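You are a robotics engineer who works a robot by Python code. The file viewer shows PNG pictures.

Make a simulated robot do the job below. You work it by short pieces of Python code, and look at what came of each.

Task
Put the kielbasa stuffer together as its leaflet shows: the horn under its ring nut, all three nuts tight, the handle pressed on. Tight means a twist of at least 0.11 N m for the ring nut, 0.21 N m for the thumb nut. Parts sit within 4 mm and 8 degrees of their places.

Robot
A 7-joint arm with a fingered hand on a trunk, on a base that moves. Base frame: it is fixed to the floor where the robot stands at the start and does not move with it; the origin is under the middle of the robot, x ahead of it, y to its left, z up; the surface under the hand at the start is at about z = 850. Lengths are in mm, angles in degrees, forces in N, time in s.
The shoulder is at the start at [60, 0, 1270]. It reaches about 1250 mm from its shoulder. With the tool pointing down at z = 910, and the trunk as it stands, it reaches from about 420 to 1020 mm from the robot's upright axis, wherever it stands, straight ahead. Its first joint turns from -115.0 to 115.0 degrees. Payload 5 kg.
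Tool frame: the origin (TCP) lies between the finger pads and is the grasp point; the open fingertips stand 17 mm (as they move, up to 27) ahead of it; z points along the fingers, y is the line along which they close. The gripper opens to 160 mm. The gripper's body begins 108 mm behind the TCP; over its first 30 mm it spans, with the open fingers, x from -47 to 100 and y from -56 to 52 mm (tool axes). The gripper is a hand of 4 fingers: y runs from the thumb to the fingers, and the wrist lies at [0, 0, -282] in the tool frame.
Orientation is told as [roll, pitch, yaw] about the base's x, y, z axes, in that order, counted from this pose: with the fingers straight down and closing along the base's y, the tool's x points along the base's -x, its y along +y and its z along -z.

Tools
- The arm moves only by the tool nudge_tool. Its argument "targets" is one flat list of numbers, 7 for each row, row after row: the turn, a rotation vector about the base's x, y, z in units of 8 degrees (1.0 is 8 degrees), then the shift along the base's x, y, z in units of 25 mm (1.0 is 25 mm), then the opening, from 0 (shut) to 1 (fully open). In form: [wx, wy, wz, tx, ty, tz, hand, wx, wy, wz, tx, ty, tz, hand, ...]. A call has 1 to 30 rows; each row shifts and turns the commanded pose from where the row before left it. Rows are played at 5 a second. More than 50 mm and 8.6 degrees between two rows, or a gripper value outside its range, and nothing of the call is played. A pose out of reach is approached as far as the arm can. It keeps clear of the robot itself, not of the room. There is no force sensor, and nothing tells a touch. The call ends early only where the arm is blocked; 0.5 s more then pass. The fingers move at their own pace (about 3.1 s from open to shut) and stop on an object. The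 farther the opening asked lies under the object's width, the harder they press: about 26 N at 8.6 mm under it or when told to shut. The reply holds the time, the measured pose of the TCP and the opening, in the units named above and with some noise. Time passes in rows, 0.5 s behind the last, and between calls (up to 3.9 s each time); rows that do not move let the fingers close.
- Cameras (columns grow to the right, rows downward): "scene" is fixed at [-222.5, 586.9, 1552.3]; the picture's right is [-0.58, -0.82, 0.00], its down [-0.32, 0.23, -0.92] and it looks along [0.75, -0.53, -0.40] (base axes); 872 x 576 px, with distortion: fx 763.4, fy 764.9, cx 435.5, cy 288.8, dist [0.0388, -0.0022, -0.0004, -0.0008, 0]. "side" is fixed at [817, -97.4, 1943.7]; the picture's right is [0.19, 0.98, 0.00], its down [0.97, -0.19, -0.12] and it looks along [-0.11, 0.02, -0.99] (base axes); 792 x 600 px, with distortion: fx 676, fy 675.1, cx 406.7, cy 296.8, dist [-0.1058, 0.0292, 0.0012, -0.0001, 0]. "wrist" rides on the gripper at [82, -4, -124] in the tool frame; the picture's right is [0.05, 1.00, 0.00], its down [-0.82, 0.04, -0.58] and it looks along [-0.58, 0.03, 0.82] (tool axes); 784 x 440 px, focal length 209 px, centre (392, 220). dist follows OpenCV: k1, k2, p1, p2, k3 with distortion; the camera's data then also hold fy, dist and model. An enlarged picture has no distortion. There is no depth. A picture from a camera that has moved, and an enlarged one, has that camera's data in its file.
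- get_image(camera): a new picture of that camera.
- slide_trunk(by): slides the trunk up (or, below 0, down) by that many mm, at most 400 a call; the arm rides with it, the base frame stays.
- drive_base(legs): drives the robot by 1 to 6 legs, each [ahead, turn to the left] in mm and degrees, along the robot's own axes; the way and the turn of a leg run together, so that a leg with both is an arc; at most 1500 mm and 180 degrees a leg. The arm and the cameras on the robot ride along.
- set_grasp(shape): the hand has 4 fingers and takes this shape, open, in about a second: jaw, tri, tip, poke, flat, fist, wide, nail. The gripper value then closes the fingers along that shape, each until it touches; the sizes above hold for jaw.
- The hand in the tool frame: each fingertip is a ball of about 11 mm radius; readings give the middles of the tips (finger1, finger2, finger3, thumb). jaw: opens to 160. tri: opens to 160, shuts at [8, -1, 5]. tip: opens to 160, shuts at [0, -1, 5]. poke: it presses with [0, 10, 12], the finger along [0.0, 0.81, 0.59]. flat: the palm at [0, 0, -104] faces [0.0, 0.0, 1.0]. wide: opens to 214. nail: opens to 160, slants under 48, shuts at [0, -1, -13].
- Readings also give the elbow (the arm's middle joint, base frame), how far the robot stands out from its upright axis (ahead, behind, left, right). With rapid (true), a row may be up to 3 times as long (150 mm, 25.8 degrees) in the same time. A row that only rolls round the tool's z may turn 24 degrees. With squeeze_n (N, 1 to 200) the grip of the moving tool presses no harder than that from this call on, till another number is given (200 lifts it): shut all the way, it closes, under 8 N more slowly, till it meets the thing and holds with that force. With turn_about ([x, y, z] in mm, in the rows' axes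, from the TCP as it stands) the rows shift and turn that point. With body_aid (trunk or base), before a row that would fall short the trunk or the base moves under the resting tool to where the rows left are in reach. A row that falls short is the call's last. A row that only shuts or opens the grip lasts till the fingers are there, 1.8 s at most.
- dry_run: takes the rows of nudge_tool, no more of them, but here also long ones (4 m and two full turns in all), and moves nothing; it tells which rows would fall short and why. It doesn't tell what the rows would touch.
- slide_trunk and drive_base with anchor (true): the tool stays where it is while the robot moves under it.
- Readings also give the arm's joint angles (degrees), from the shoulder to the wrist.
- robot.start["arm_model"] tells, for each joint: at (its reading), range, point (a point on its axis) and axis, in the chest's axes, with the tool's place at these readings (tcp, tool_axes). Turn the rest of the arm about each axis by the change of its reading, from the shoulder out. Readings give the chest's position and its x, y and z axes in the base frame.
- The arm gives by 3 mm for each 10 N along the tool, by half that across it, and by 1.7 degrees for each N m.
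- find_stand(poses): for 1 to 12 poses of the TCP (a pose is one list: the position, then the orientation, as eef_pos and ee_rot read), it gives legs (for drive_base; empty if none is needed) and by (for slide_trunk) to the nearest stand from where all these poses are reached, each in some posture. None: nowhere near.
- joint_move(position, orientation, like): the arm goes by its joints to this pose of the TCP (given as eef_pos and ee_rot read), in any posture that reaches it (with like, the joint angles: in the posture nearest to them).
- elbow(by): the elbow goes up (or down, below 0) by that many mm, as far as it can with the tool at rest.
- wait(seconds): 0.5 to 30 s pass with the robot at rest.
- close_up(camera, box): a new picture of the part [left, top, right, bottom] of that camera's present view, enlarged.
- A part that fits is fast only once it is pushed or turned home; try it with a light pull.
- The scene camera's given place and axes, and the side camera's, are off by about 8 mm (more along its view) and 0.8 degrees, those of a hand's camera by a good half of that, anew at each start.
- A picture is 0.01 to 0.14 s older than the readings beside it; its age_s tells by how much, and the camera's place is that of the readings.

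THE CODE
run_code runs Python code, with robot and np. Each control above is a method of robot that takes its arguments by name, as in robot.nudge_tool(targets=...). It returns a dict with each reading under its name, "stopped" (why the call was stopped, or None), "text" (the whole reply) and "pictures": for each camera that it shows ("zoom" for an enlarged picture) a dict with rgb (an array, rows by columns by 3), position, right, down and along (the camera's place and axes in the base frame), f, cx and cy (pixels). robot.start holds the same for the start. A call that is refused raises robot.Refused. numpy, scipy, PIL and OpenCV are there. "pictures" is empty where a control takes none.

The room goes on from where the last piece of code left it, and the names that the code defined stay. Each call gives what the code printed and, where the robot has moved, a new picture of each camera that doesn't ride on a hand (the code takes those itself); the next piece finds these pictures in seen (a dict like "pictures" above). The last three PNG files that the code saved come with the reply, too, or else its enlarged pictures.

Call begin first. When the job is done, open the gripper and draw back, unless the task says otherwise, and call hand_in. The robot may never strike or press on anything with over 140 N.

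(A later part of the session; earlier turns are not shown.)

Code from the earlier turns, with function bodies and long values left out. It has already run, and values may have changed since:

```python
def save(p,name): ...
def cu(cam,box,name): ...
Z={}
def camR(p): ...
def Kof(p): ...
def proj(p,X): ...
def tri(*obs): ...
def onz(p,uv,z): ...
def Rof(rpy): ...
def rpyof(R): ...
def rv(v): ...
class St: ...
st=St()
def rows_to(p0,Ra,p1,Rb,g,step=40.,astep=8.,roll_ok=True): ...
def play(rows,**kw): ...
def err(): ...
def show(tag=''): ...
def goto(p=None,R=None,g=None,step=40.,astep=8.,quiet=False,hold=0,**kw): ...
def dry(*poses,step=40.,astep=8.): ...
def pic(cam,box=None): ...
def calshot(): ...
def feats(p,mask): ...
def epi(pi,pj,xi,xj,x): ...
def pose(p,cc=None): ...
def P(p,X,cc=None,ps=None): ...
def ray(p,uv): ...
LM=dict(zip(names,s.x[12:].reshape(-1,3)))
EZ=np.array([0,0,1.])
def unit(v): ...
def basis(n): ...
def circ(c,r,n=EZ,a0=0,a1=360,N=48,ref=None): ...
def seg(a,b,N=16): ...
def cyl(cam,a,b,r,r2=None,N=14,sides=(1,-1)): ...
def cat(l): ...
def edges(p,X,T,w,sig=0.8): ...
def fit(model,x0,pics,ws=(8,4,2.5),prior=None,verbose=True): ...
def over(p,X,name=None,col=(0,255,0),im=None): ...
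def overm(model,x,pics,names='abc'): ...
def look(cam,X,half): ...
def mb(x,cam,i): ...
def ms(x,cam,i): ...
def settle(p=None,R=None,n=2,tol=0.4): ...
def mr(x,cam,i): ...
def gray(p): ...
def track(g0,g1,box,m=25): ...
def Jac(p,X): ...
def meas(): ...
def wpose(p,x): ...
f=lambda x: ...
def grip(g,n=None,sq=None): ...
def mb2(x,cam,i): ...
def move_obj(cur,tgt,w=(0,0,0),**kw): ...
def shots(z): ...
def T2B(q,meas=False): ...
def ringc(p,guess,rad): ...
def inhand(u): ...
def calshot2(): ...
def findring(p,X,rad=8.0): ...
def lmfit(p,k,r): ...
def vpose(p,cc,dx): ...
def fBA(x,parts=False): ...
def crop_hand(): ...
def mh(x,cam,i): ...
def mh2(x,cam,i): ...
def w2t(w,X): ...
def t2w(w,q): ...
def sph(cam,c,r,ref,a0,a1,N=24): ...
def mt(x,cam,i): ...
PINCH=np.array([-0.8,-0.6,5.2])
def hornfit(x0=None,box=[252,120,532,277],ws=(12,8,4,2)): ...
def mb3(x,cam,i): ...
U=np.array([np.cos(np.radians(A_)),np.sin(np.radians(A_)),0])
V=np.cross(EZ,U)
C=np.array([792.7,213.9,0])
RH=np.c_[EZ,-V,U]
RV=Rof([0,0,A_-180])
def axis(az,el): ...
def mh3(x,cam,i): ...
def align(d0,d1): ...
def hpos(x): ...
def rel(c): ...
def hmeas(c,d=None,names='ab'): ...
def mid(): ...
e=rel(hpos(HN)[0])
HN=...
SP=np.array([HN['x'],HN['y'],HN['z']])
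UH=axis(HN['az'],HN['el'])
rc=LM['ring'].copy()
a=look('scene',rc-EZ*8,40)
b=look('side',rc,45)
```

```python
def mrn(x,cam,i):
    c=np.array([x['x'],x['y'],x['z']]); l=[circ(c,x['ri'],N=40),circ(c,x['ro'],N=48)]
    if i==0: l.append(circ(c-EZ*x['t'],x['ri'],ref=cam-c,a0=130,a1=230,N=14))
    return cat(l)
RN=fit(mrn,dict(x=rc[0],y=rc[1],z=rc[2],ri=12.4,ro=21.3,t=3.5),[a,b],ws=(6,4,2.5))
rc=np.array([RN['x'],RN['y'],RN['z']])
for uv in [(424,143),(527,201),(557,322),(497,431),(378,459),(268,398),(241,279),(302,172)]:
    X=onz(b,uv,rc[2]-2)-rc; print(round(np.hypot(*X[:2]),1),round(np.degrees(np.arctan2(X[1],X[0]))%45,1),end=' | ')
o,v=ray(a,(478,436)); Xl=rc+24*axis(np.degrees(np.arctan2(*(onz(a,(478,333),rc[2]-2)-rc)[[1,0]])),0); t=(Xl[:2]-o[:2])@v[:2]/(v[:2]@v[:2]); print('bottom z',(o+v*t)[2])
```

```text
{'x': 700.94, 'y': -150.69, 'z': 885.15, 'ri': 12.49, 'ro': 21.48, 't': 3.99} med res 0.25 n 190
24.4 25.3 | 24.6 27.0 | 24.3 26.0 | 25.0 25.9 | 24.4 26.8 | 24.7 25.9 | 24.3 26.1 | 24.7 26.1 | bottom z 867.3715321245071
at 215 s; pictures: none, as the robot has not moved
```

```python
Rg=Rof([0,0,-176.4])@rv([-2,0,0])
goto(rc+EZ*60,Rg,step=30,quiet=True)
goto(rc+EZ*25,Rg,step=15,hold=3)
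def ringw(c0,box=[262,110,522,256]):
    w=pic('wrist',box)
    m=lambda x,cam,i: cat([circ([x['x'],x['y'],x['z']],12.5,N=40),circ([x['x'],x['y'],x['z']],21.5,N=48)])
    x=fit(m,dict(x=c0[0],y=c0[1],z=c0[2]),[w],ws=(14,8,4,2.5)); overm(m,x,[w],'a'); c=np.array([x['x'],x['y'],x['z']])
    return c,w
c,w=ringw(rc); pin=t2w(w,PINCH); print('ring - pinch',c-pin)
```

```text
pos [ 702.  -149.3  909.7] rpy [   2.2    0.3 -176. ] open 61.4 | err [ 1.06  1.39 -0.45] [-0.18 -0.31  0.4 ] | J [ 7.9 70.9 -2.4 50.2  0.2 58.2 77.3]
{'x': 700.3, 'y': -150.87, 'z': 886.25} med res 0.15 n 91
ring - pinch [ -0.9   -1.92 -18.23]
at 218 s; pictures: scene, side, a.png
```

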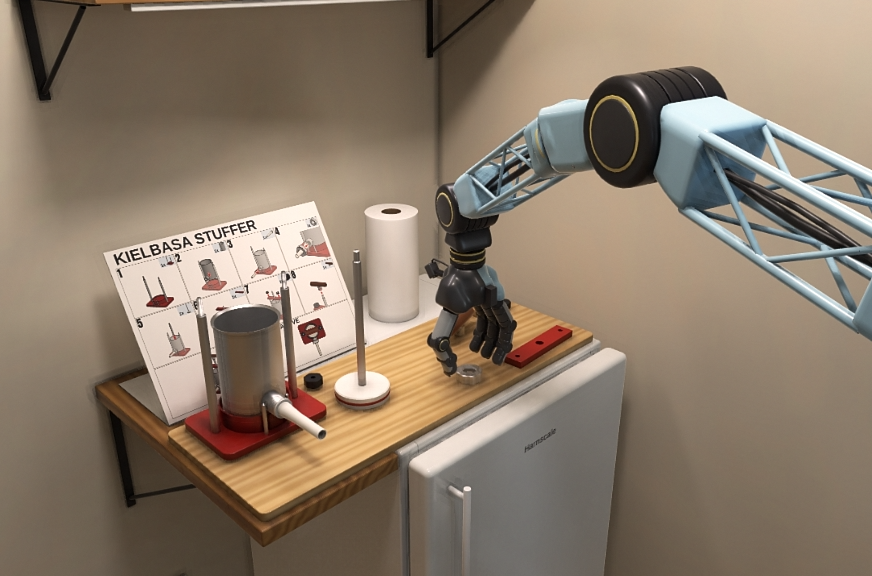

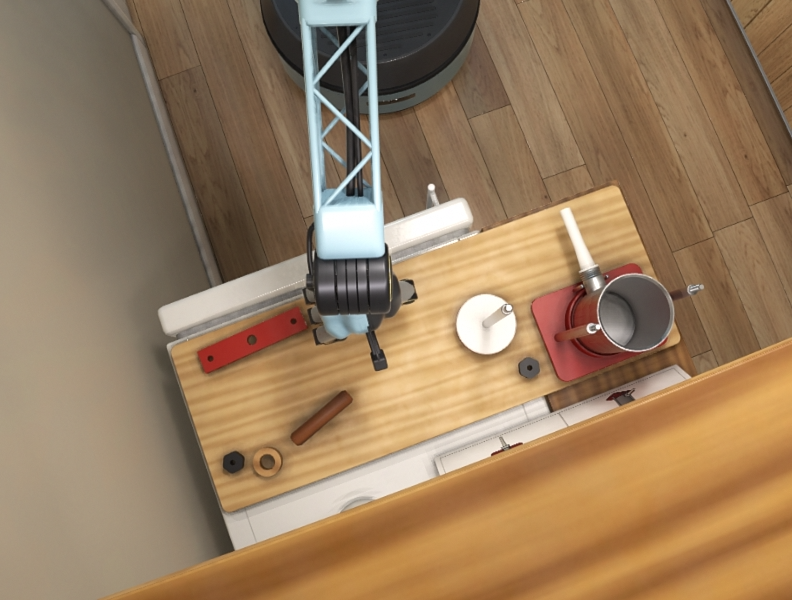

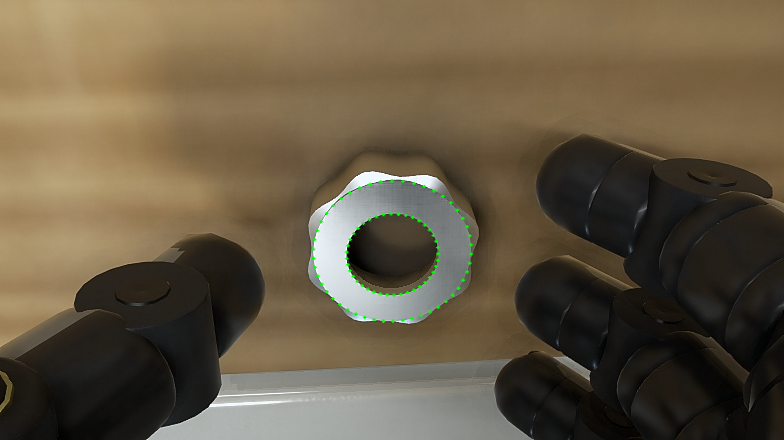

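```python
goto(st.p+[-0.9,-1.7,-19.5],step=6,hold=3)
c,w=ringw(c,[262,130,522,276]); pin=t2w(w,PINCH); print('ring - pinch',c-pin)
e=c-pin
goto(st.p+[e[0]*.7,e[1]*.7,e[2]-5.5],step=2,hold=3); print(st.r['fingertips'])
c,w=ringw(c,[262,130,522,276]); pin=t2w(w,PINCH); print('ring - pinch',c-pin)
save(look('scene',rc,55),'b.png')
```

```text
pos [ 701.7 -149.6  891.8] rpy [   2.2    0.3 -176. ] open 61.4 | err [1.66 2.79 1.15] [-0.18 -0.31  0.4 ] | J [ 8.5 72.3 -1.1 49.8 -1.2 57.2 77.9]
{'x': 701.11, 'y': -152.1, 'z': 885.85} med res 0.19 n 91
ring - pinch [ 0.21 -2.85 -0.73]
 pos [ 701.6 -153.1  886.2] rpy [   2.1    0.2 -176.1] open 61.5 | err [1.41 1.28 1.78] [-0.09 -0.21  0.3 ] | J [ 8.6 72.9 -1.1 49.2 -1.1 57.1 77.8]
[[31.0, 41.5, 6.1], [-0.4, 42.4, 6.0], [-30.1, 41.1, 5.8], [-0.3, -42.2, 4.0]]
{'x': 701.61, 'y': -151.25, 'z': 885.31} med res 0.19 n 90
ring - pinch [0.82 1.5  4.33]
at 221 s; pictures: scene, side, a.png, b.png
```

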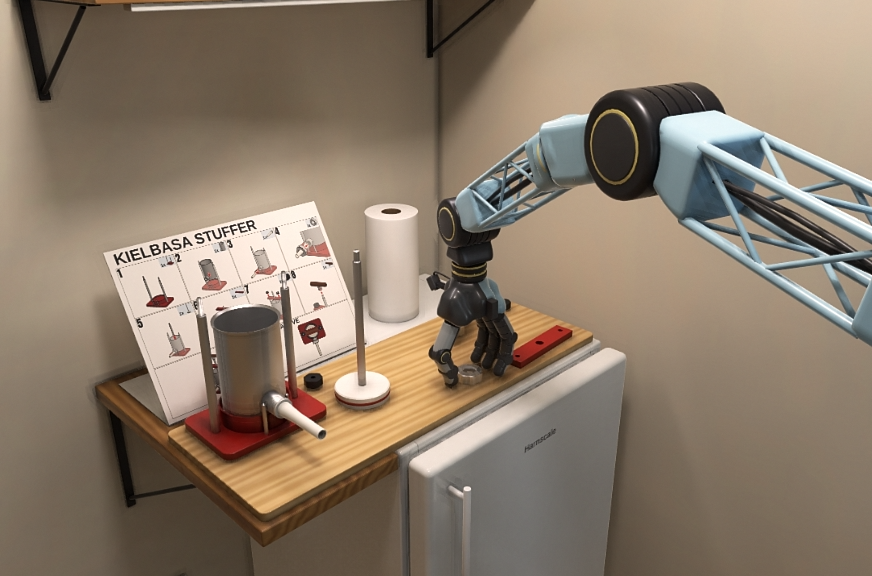

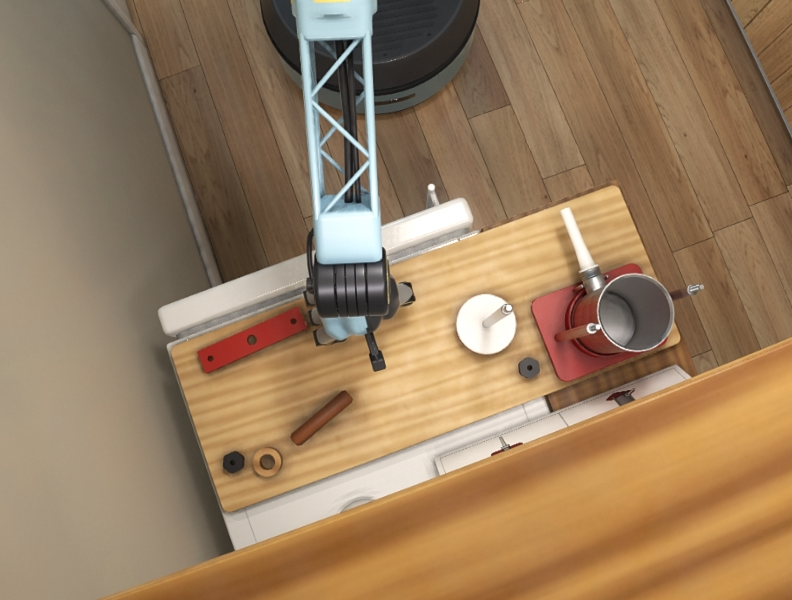

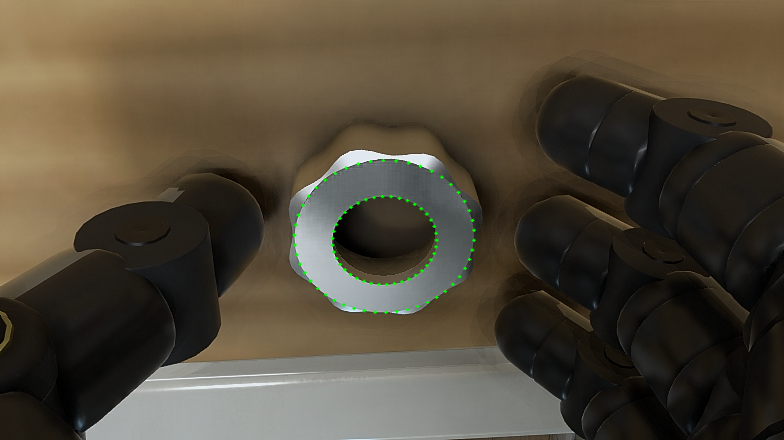

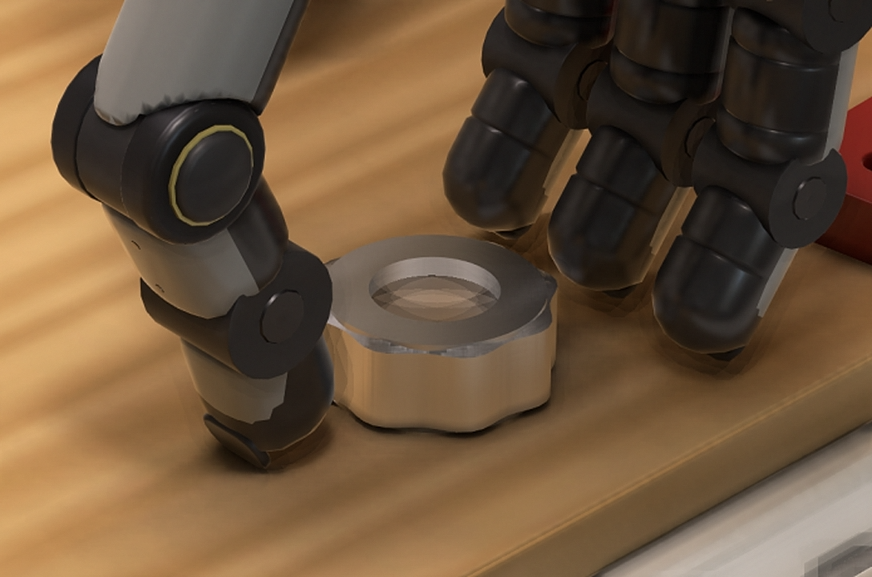

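```python
goto(st.p+[0.6,0.8,0],hold=1,quiet=True)
grip(0,4,sq=7); grip(0,3)
def ringt(x0=None,box=[262,130,522,276],name='a',ws=(14,8,4,2.5)):
    w=pic('wrist',box); Rw=Rof(w['rpy'])
    def m(x,cam,i):
        c=t2w(w,[x['x'],x['y'],x['z']]); n=Rw@(rv([x['tx'],x['ty'],0])@EZ)
        return cat([circ(c,12.5,n=n,N=40),circ(c,21.5,n=n,N=48)])
    x=fit(m,x0 or dict(x=-.8,y=-.5,z=1,tx=2,ty=0),[w],ws=ws); overm(m,x,[w],name); return x
x=ringt()
grip(0,3,sq=16)
goto(st.p+[0,0,16],step=4,hold=3); print(st.r['fingertips'])
x=ringt(x,name='b')
save(look('scene',rc+EZ*10,55),'c.png')
```

```text
open 31.1 tips [[29.8, 13.6, 6.9], [-0.8, 32.9, 7.0], [-30.2, 14.6, 7.0], [-0.2, -36.4, 4.4]]
open 29.9 tips [[30.3, 10.8, 6.4], [-0.3, 32.9, 6.5], [-29.6, 11.3, 5.7], [0.0, -34.0, 4.1]]
{'x': -0.07, 'y': 0.27, 'z': 0.64, 'tx': 2.44, 'ty': -0.95} med res 0.17 n 93
open 29.9 tips [[29.5, 9.8, 5.4], [-0.2, 31.0, 6.2], [-30.0, 11.3, 5.7], [0.0, -34.0, 4.1]]
 pos [ 700.7 -151.8  901.1] rpy [   2.2    0.3 -176. ] open 29.7 | err [-0.09  1.78  0.68] [-0.18 -0.31  0.4 ] | J [ 8.5 71.7 -1.2 49.7 -1.1 57.9 77.7]
[[29.5, 9.8, 5.4], [-0.2, 31.0, 6.2], [-30.0, 11.3, 5.7], [-0.3, -33.5, 3.6]]
{'x': -0.09, 'y': 0.34, 'z': -0.01, 'tx': 2.34, 'ty': -0.53} med res 0.18 n 93
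at 227 s; pictures: scene, side, a.png, b.png, c.png
```

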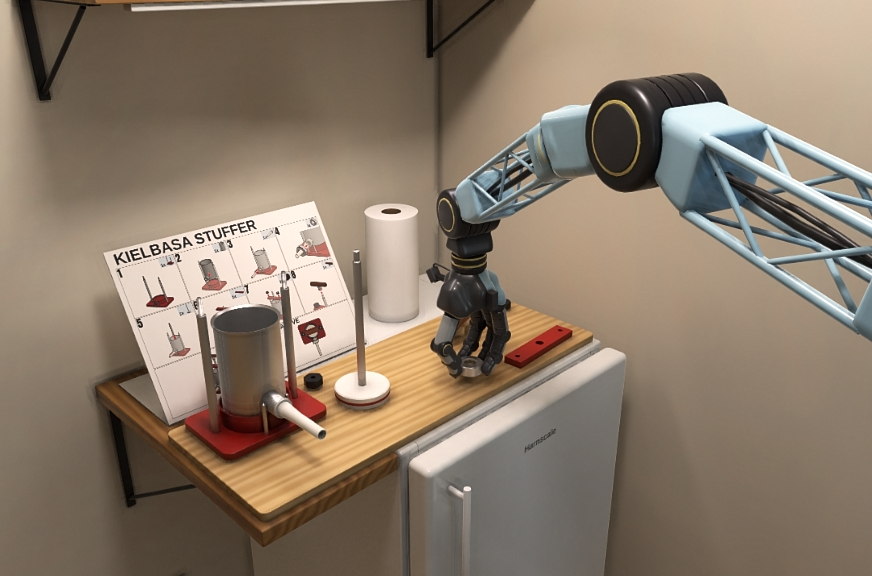

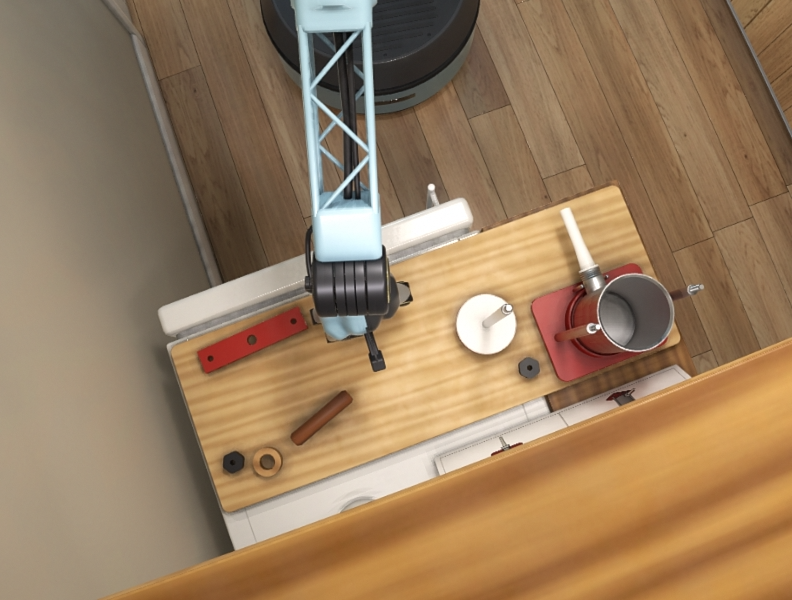

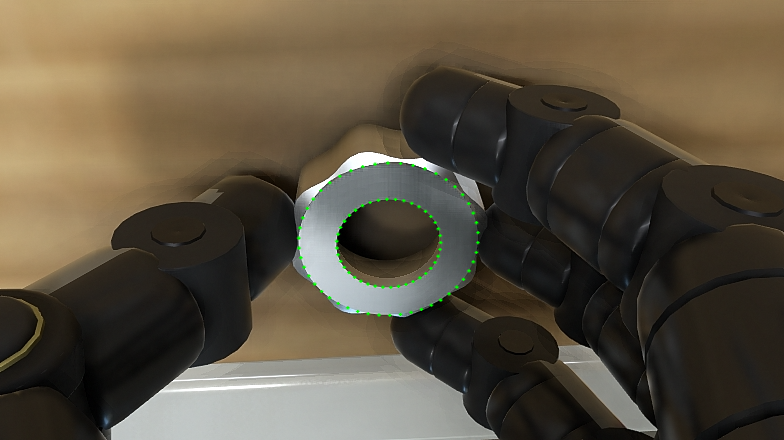

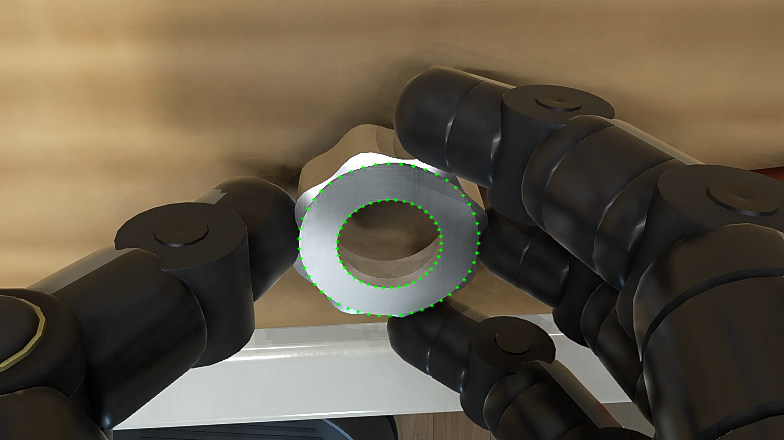

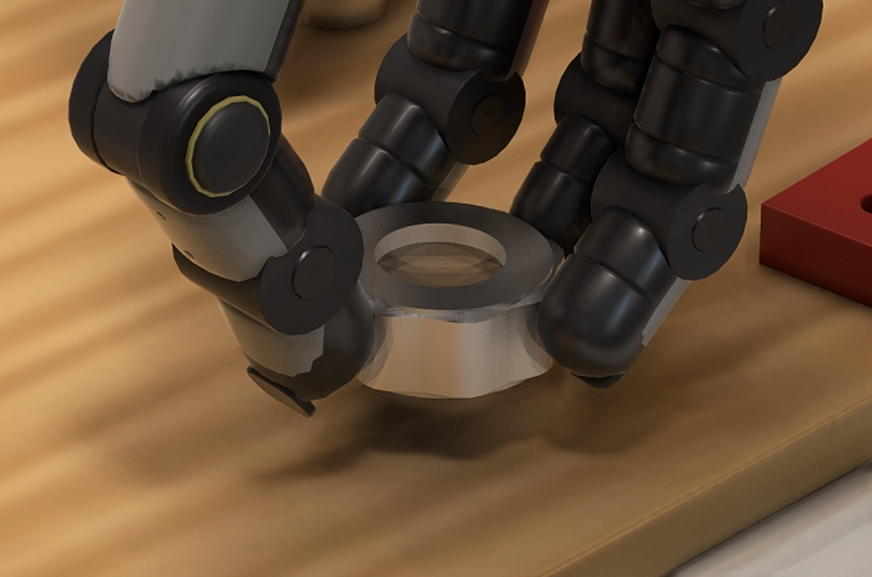

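```python
RT=dict(x)
goto(st.p+[0,0,60],step=15,quiet=True)
goto([560,-100,1020],RV,step=30,quiet=True)
goto([500,120,1050],RV,step=30,quiet=True)
goto([530,170,1020],rv(-45*V)@RV,astep=6,quiet=True)
goto([550,176,980],RH,astep=6)
UH=U.copy()
def ringpose_R(phi,x=None):
    x=x or RT; n=rv([x['tx'],x['ty'],0])@EZ
    return rv(phi*UH)@RH@rv(align(n,EZ))
def ringgo(s,phi,off=np.zeros(3),**kw):
    R=ringpose_R(phi); goto(SP+s*UH+off-R@np.array([RT['x'],RT['y'],RT['z']]),R,**kw)
ringgo(-135,0,step=15,hold=3)
x=ringt(RT,name='c')
a=look('scene',SP-115*U,55); b=look('side',SP-110*U,60); save(a,'a.png'); save(b,'b.png')
```

```text
pos [550.2 177.1 981.3] rpy [162.7  89.7  -8.3] open 28.7 | err [0.2 1.1 1.3] [-0.04 -0.3   0.05] | J [-25.   65.5  -9.3 118.8  12.1 -92.4  99.1]
 pos [577.7 183.  927.3] rpy [-167.2   89.2   19.2] open 28.7 | err [-1.38  2.09 -1.33] [ 0.19 -0.23 -0.21] | J [-24.5  72.   -7.7 110.4  15.7 -91.   97.9]
{'x': 0.26, 'y': -0.9, 'z': -0.94, 'tx': 3.09, 'ty': -0.39} med res 0.28 n 92
at 238 s; pictures: scene, side, c.png, a.png, b.png
```

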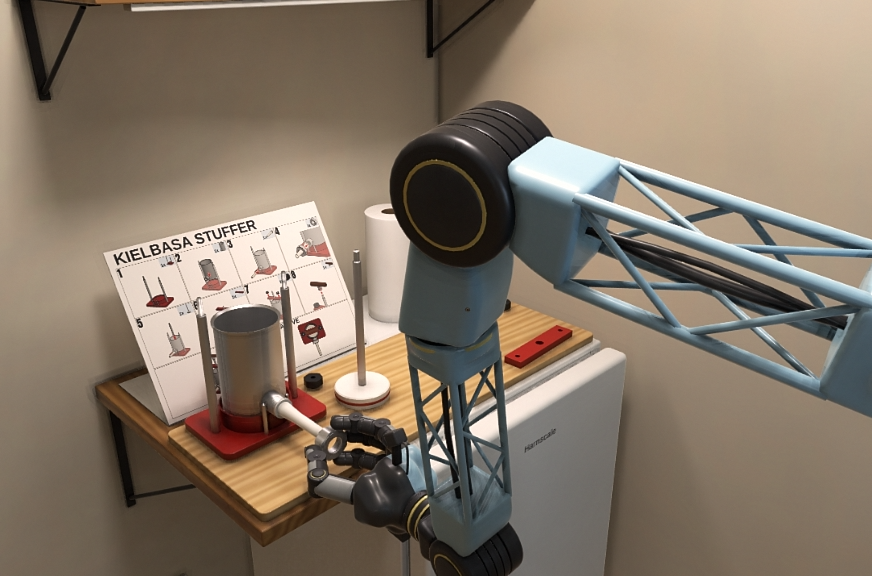

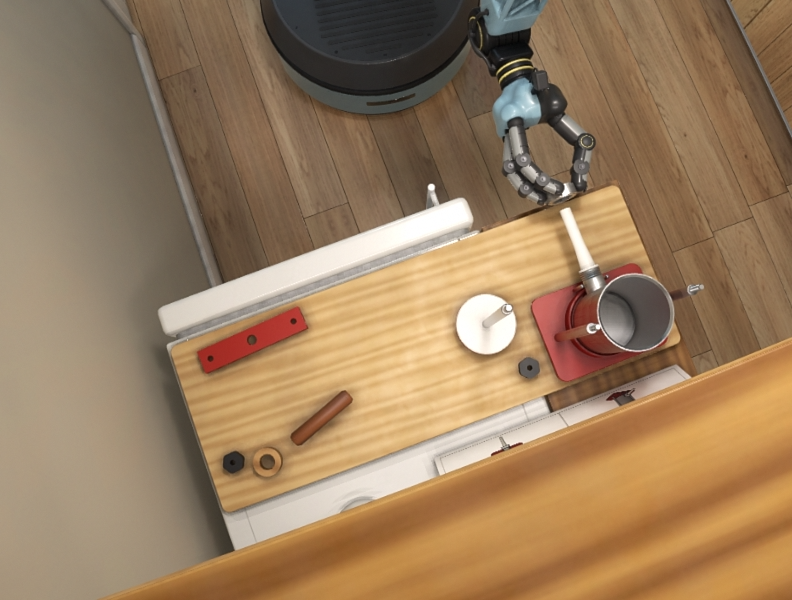

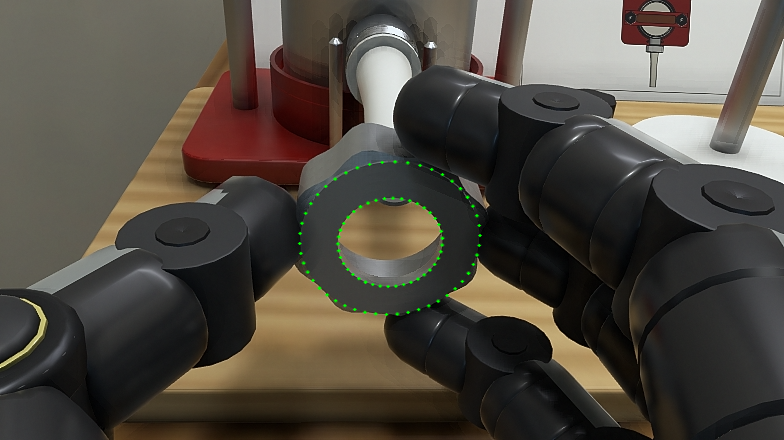

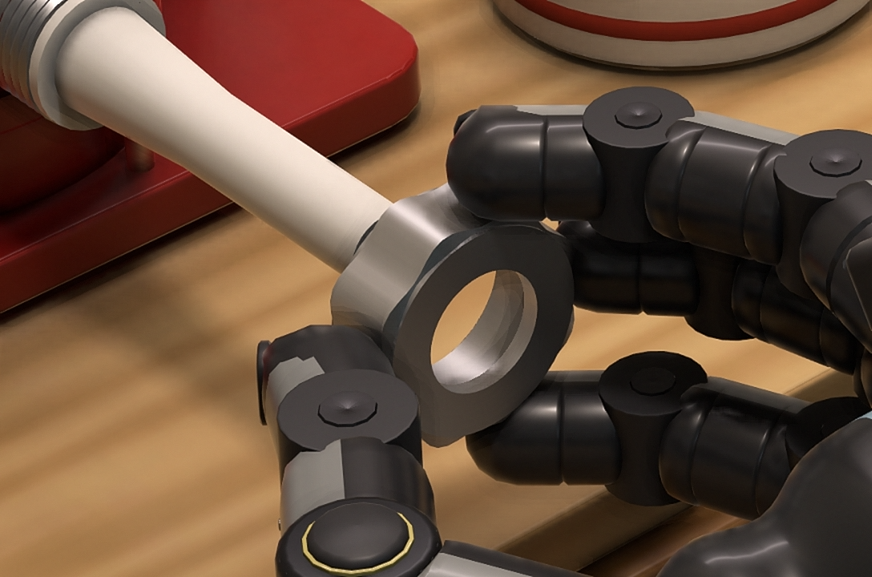

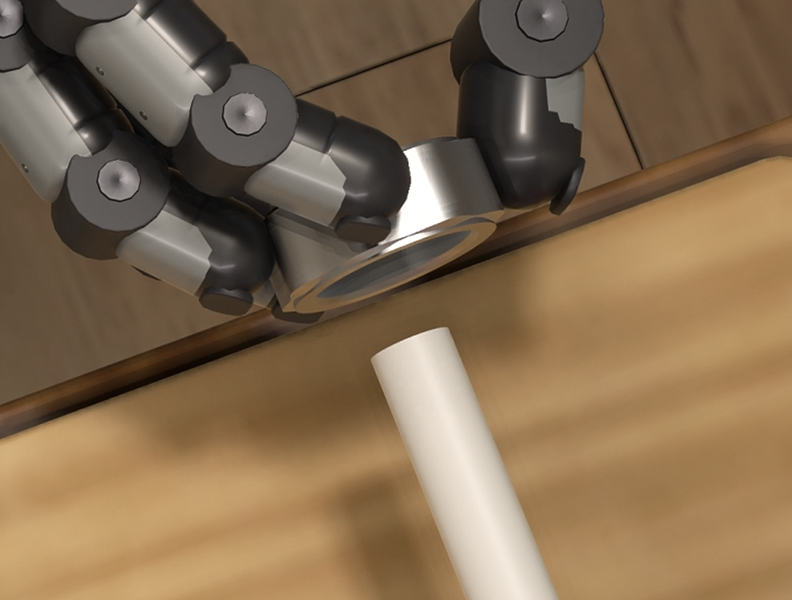

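```python
def mr3(x,cam,i):
    c=np.array([x['x'],x['y'],x['z']]); d=axis(x['az'],x['el'])
    if i==0: return cat([circ(c,12.5,n=d,N=40),circ(c,21.5,n=d,ref=cam-c,a0=-110,a1=110,N=30),circ(c+4*d,12.5,n=d,ref=cam-c,a0=120,a1=240,N=14)])
    return cat([circ(c+d*x['h'],x['r1'],n=d,N=30),circ(c+d*x['h'],x['r2'],n=d,N=30)])
c0=SP-135*U
print(tri((a,(484,331)),(b,(392,266))))
x=fit(mr3,dict(x=c0[0],y=c0[1],z=c0[2],az=9,el=0,h=18,r1=19.3,r2=19.3),[a,b],ws=(12,8,4,2.5),prior=dict(h=.2,r1=.5,r2=.5)); overm(mr3,x,[a,b],'ab'); print(rel([x['x'],x['y'],x['z']]))
```

```text
(array([592.77, 183.21, 922.02]), [5.6, 5.6])
{'x': 581.72, 'y': 182.63, 'z': 927.59, 'az': 7.88, 'el': -0.05, 'h': 16.24, 'r1': 20.63, 'r2': 20.63} med res 0.28 n 137
[-132.1     1.63   -0.95]
at 238 s; pictures: a.png, b.png
```

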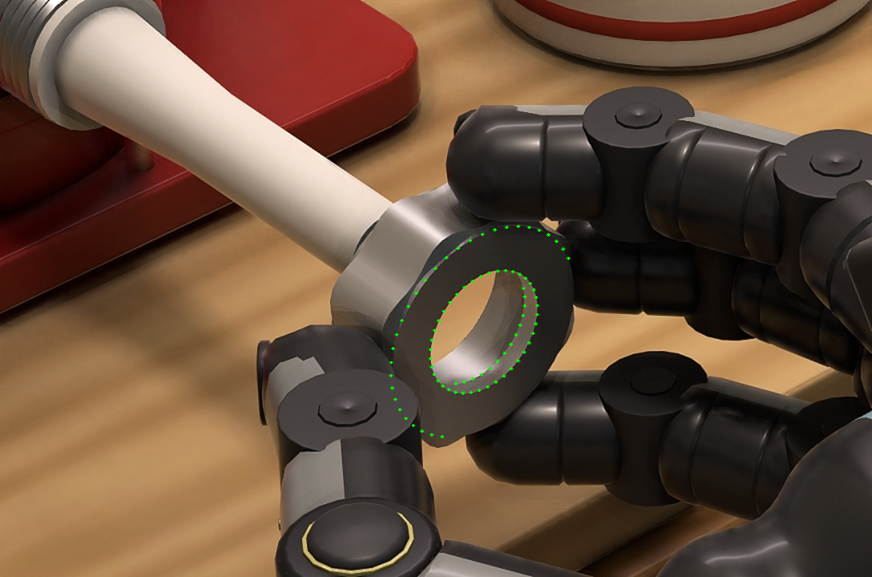

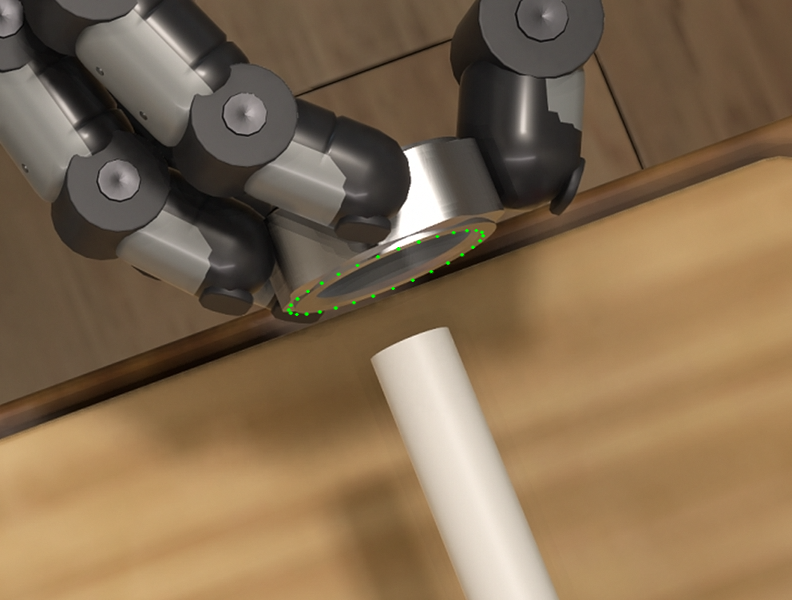

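```python
x=fit(mr3,dict(x=c0[0]+.5,y=c0[1]+2,z=c0[2],az=9,el=0,h=18,r1=17,r2=21.5),[a,b],ws=(6,4,2.5),prior=dict(h=.02,r1=.2,r2=.02)); overm(mr3,x,[a,b],'-b'); print(rel([x['x'],x['y'],x['z']]))
```

```text
{'x': 579.88, 'y': 183.56, 'z': 929.0, 'az': 9.03, 'el': -0.02, 'h': 18.0, 'r1': 17.89, 'r2': 21.5} med res 0.23 n 138
[-133.78    2.84    0.46]
at 238 s; pictures: b.png
```

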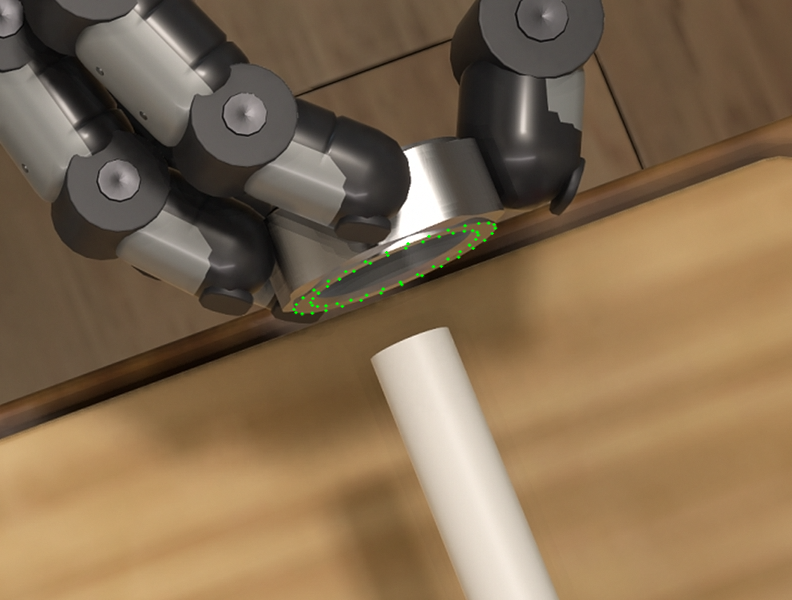

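```python
OFF=np.array(-2.8*V-0.4*EZ-1.2*U)
def ringmeas(s,names='ab'):
    c0=SP+s*U
    a=look('scene',c0+5*U,55); b=look('side',c0+5*U,60)
    x=fit(mr3,dict(x=c0[0],y=c0[1],z=c0[2],az=9,el=0,h=18,r1=17.8,r2=21.5),[a,b],ws=(8,5,2.5),prior=dict(h=.02,r1=.02,r2=.02,az=.5,el=.5)); overm(mr3,x,[a,b],names); e=rel([x['x'],x['y'],x['z']]); print('ring top face rel',e); return e
ringgo(-128,-30,OFF,step=8,astep=6,hold=2)
e=ringmeas(-128,'--')
OFF=OFF-0.8*(e[1]*V+e[2]*EZ)
ringgo(-60,-30,OFF,step=8,hold=3)
e=ringmeas(-60)
x=ringt(RT,name='c')
```

```text
pos [585.1 180.3 927.6] rpy [ 93.6  60.  -79.8] open 28.7 | err [-0.15  1.26 -0.45] [ 0.04 -0.17 -0.11] | J [-32.5  74.8 -16.9 109.   20.6 -88.9  76.4]
{'x': 586.75, 'y': 181.28, 'z': 928.3, 'az': 8.59, 'el': -0.11, 'h': 18.0, 'r1': 17.8, 'r2': 21.5} med res 0.29 n 146
ring top face rel [-127.35   -0.48   -0.24]
 pos [654.1 192.8 928.1] rpy [ 93.7  60.  -79.4] open 27.9 | err [ 1.74  2.8  -0.14] [ 0.05 -0.22  0.21] | J [-30.6  76.  -18.   99.5  18.6 -81.4  74.9]
{'x': 653.01, 'y': 192.54, 'z': 930.2, 'az': 9.2, 'el': -1.54, 'h': 18.0, 'r1': 17.8, 'r2': 21.5} med res 0.6 n 127
ring top face rel [-60.14   0.33   1.66]
{'x': -0.98, 'y': 0.95, 'z': -0.37, 'tx': 1.83, 'ty': -0.12} med res 0.18 n 77
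at 242 s; pictures: scene, side, a.png, b.png, c.png
```

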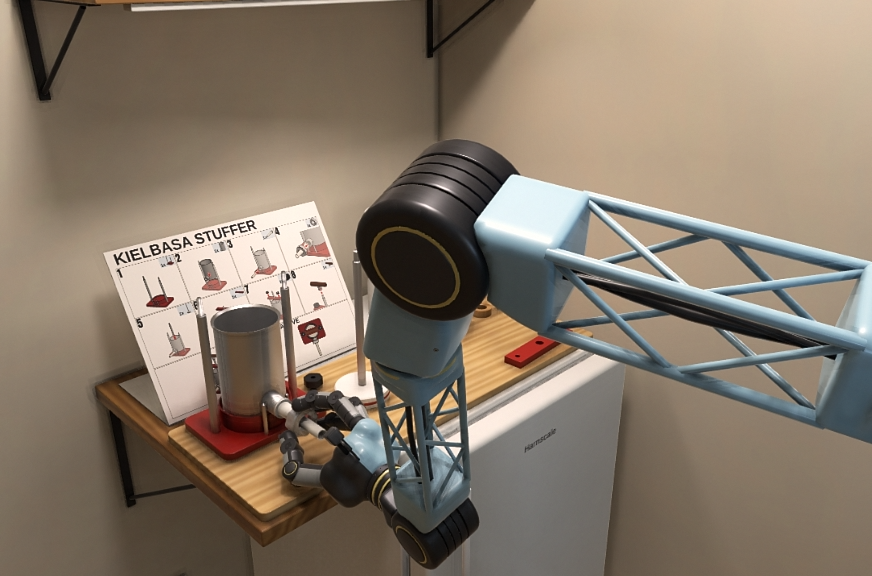

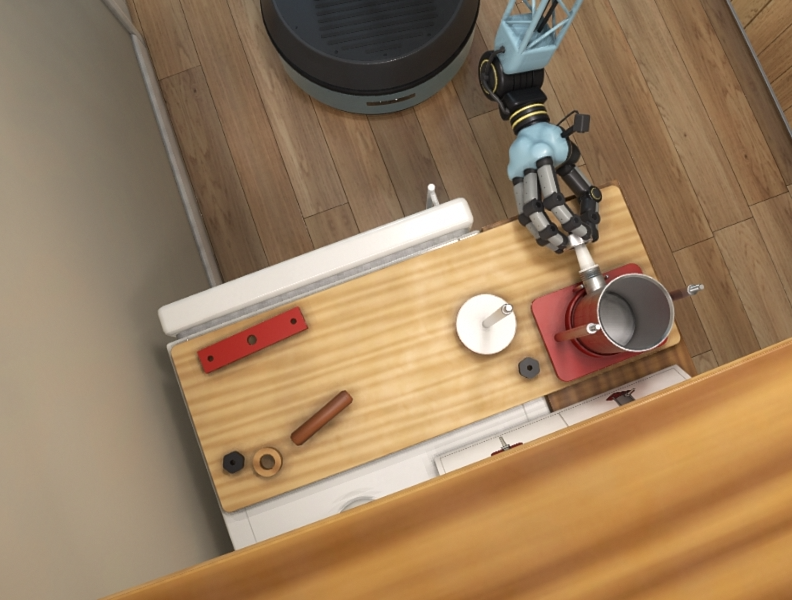

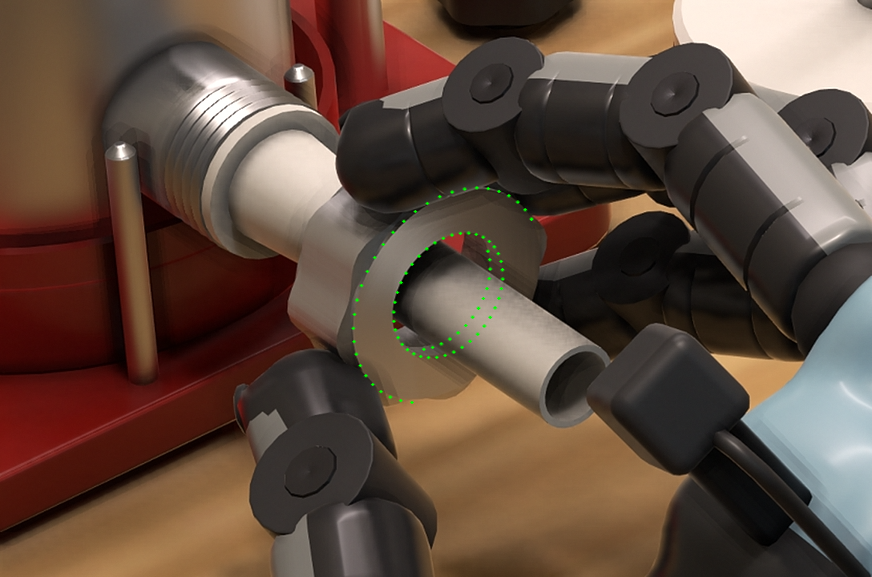

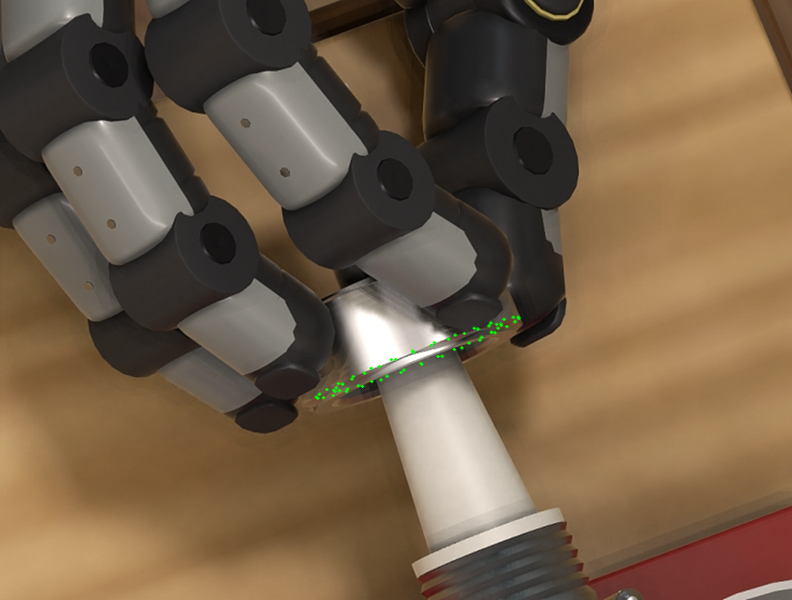

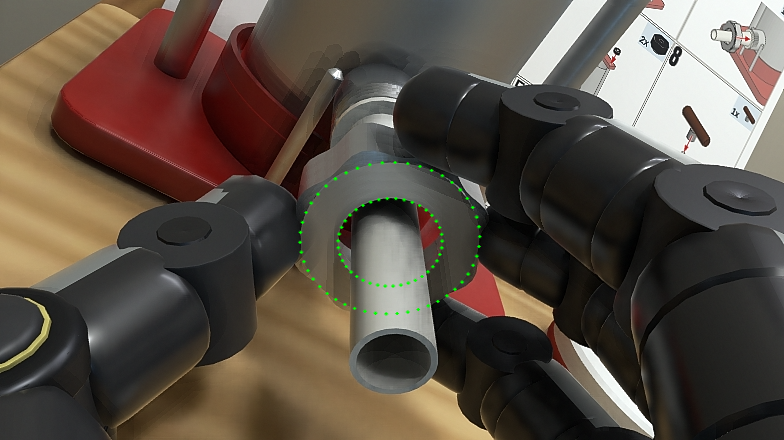

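```python
def hornw(s,name='c',box=None,ring=None):
    ring=np.array([RT['x'],RT['y'],RT['z']]) if ring is None else ring
    w=pic('wrist',box or [232,160,552,340]); Rw=Rof(w['rpy'])
    c0=t2w(w,ring)-(s+100)*U
    def m(x,cam,i):
        c=np.array([x['x'],x['y'],x['z']]); L=min(45,100+s-22)
        return cat([circ(c,6.8,n=U,N=40),circ(c,8.38,n=U,N=40),cyl(cam,c+2*U,c+L*U,8.4,8.5,N=16)])
    x=fit(m,dict(x=c0[0],y=c0[1],z=c0[2]),[w],ws=(12,6,3,2),verbose=False); overm(m,x,[w],name)
    tip=np.array([x['x'],x['y'],x['z']]); e=t2w(w,ring)-(tip+100*U); e=np.array([e@U,e@V,e[2]]); print('ring rel (wrist)',e); return e
e=hornw(-60)
```

```text
ring rel (wrist) [-58.99   0.45   1.34]
at 242 s; pictures: c.png
```

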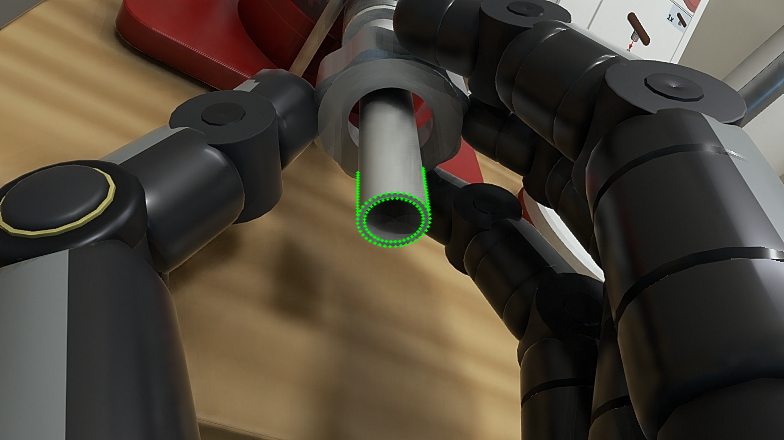

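```python
OFF=OFF-0.4*V-1.6*EZ
ringgo(-27,-30,OFF,step=5,hold=3)
e=hornw(-26,box=[232,190,552,370])
a=look('scene',SP-15*U,50); b=look('side',SP-15*U,55); save(a,'a.png'); save(b,'b.png')
```

```text
pos [685.9 196.5 926.8] rpy [ 93.7  60.  -79.4] open 27.9 | err [0.88 1.76 0.16] [ 0.05 -0.22  0.21] | J [-30.1  76.5 -18.7  95.1  18.3 -77.6  74.5]
ring rel (wrist) [-25.32  -0.86   0.33]
at 244 s; pictures: scene, side, c.png, a.png, b.png
```

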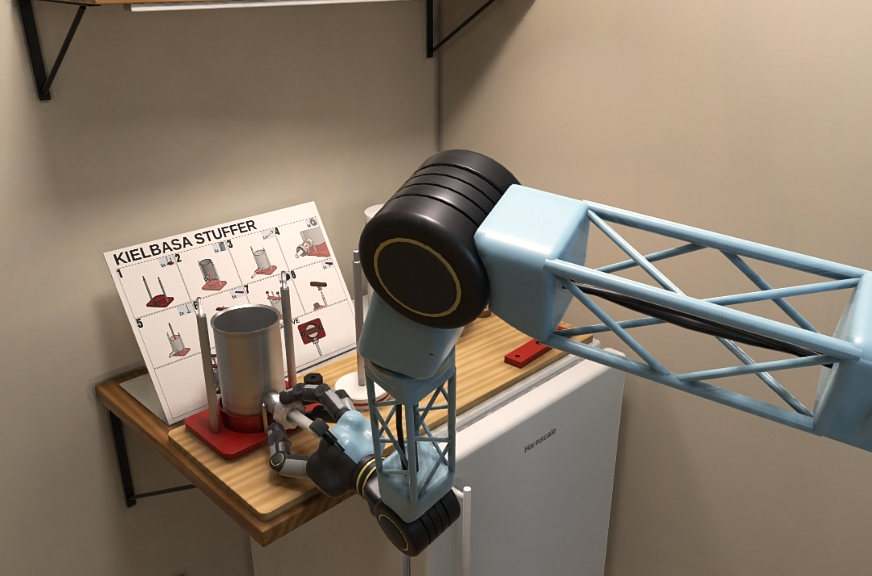

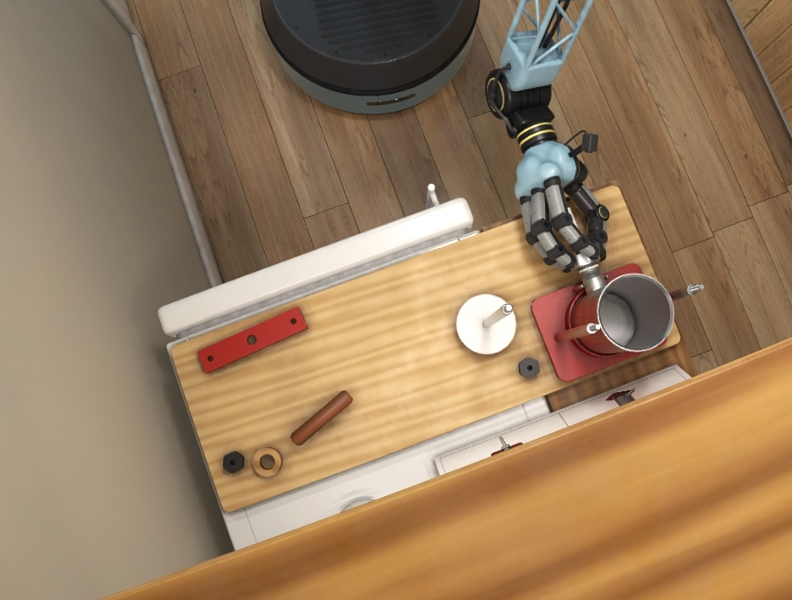

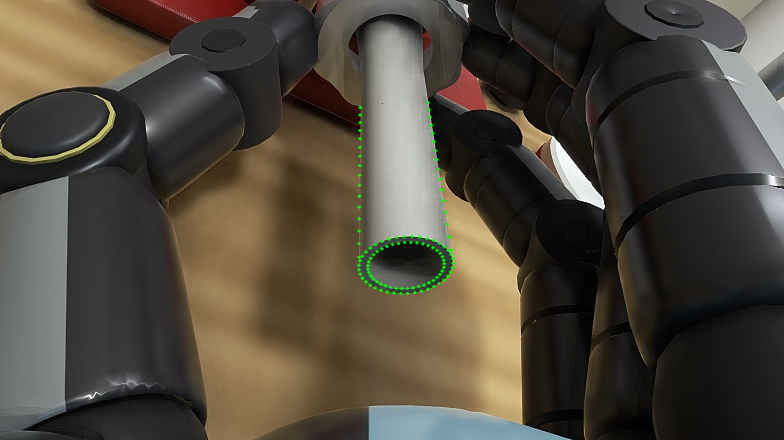

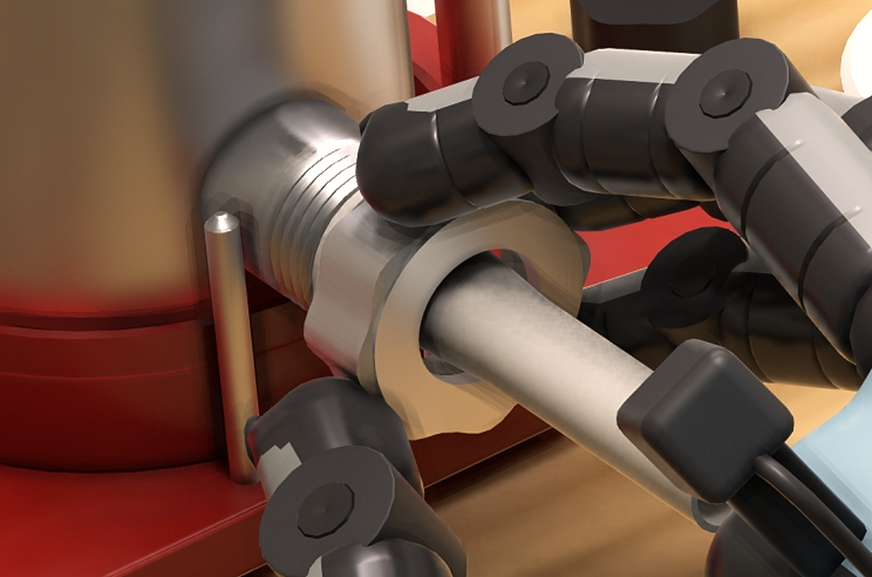

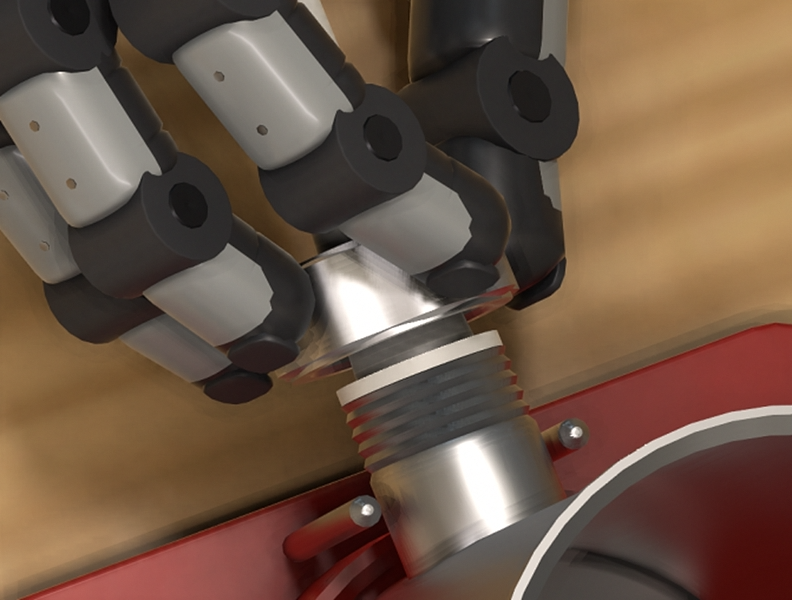

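```python
MB=[520,240,700,376]
mon0=pic('side',MB); save(mon0,'a.png')
def ptrack(p0,p1,X,h=22):
    u=P(p0,X)[0].astype(int); d,q=track(gray(p0),gray(p1),(u[0]-h,u[1]-h,u[0]+h,u[1]+h),m=20); return onz(p0,u+d,X[2])-onz(p0,u,X[2])
def monitor():
    m=pic('side',MB); d1=ptrack(mon0,m,LM['pR']); d2=ptrack(mon0,m,C+EZ*1051+53*U+0*V,h=30); d3=ptrack(mon0,m,C+EZ*879-93*V+62*U,h=25)
    print('   moved (U,V): post',np.array([d1@U,d1@V]),'barrel rim',np.array([d2@U]),'plate corner',np.array([d3@U,d3@V]))
# has the stand moved since the start?
s1n=pic('side',[510,240,720,400]); 
for X in (LM['pR'],LM['pL'],C+EZ*879-93*V+62*U): 
    d=ptrack(Z['s1'],s1n,X); print('since start',d@U,d@V)
OFF=OFF+0.6*V
SC=-27
for s in (-23,-20,-18.5,-17):
    ringgo(s,-30,OFF,step=1.5,hold=3,quiet=True); SC=s; print(s,end=' '); e=hornw(s+1,box=[232,200,552,380]); monitor()
save(look('side',SP-10*U,55),'a.png')
```

```text
since start 0.014421294926504706 -0.048554460525286024
since start 0.03932046069088327 0.005730605928670591
since start 0.002351205974464333 -0.006612329422249145
-23 ring rel (wrist) [-23.43  -0.25  -0.43]
Traceback (most recent call last):
  File "code61", line 16, in <module>
    ringgo(s,-30,OFF,step=1.5,hold=3,quiet=True); SC=s; print(s,end=' '); e=hornw(s+1,box=[232,200,552,380]); monitor()
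                                                                                                              ~~~~~~~^^
  File "code61", line 7, in monitor
    m=pic('side',MB); d1=ptrack(mon0,m,LM['pR']); d2=ptrack(mon0,m,C+EZ*1051+53*U+0*V,h=30); d3=ptrack(mon0,m,C+EZ*879-93*V+62*U,h=25)
                                                                                                ~~~~~~^^^^^^^^^^^^^^^^^^^^^^^^^^^^^^^^
  File "code61", line 5, in ptrack
    u=P(p0,X)[0].astype(int); d,q=track(gray(p0),gray(p1),(u[0]-h,u[1]-h,u[0]+h,u[1]+h),m=20); return onz(p0,u+d,X[2])-onz(p0,u,X[2])
                                  ~~~~~^^^^^^^^^^^^^^^^^^^^^^^^^^^^^^^^^^^^^^^^^^^^^^^^^^^^^^
  File "code19", line 7, in track
    return np.array([i-m+pa(*res[j,i-1:i+2]),j-m+pa(*res[j-1:j+2,i])]),mx
                                                 ~~^^^^^^^^^^^^^^^^^
TypeError: track.<locals>.<lambda>() missing 1 required positional argument: 'c'
at 246 s; pictures: scene, side, a.png, c.png
```

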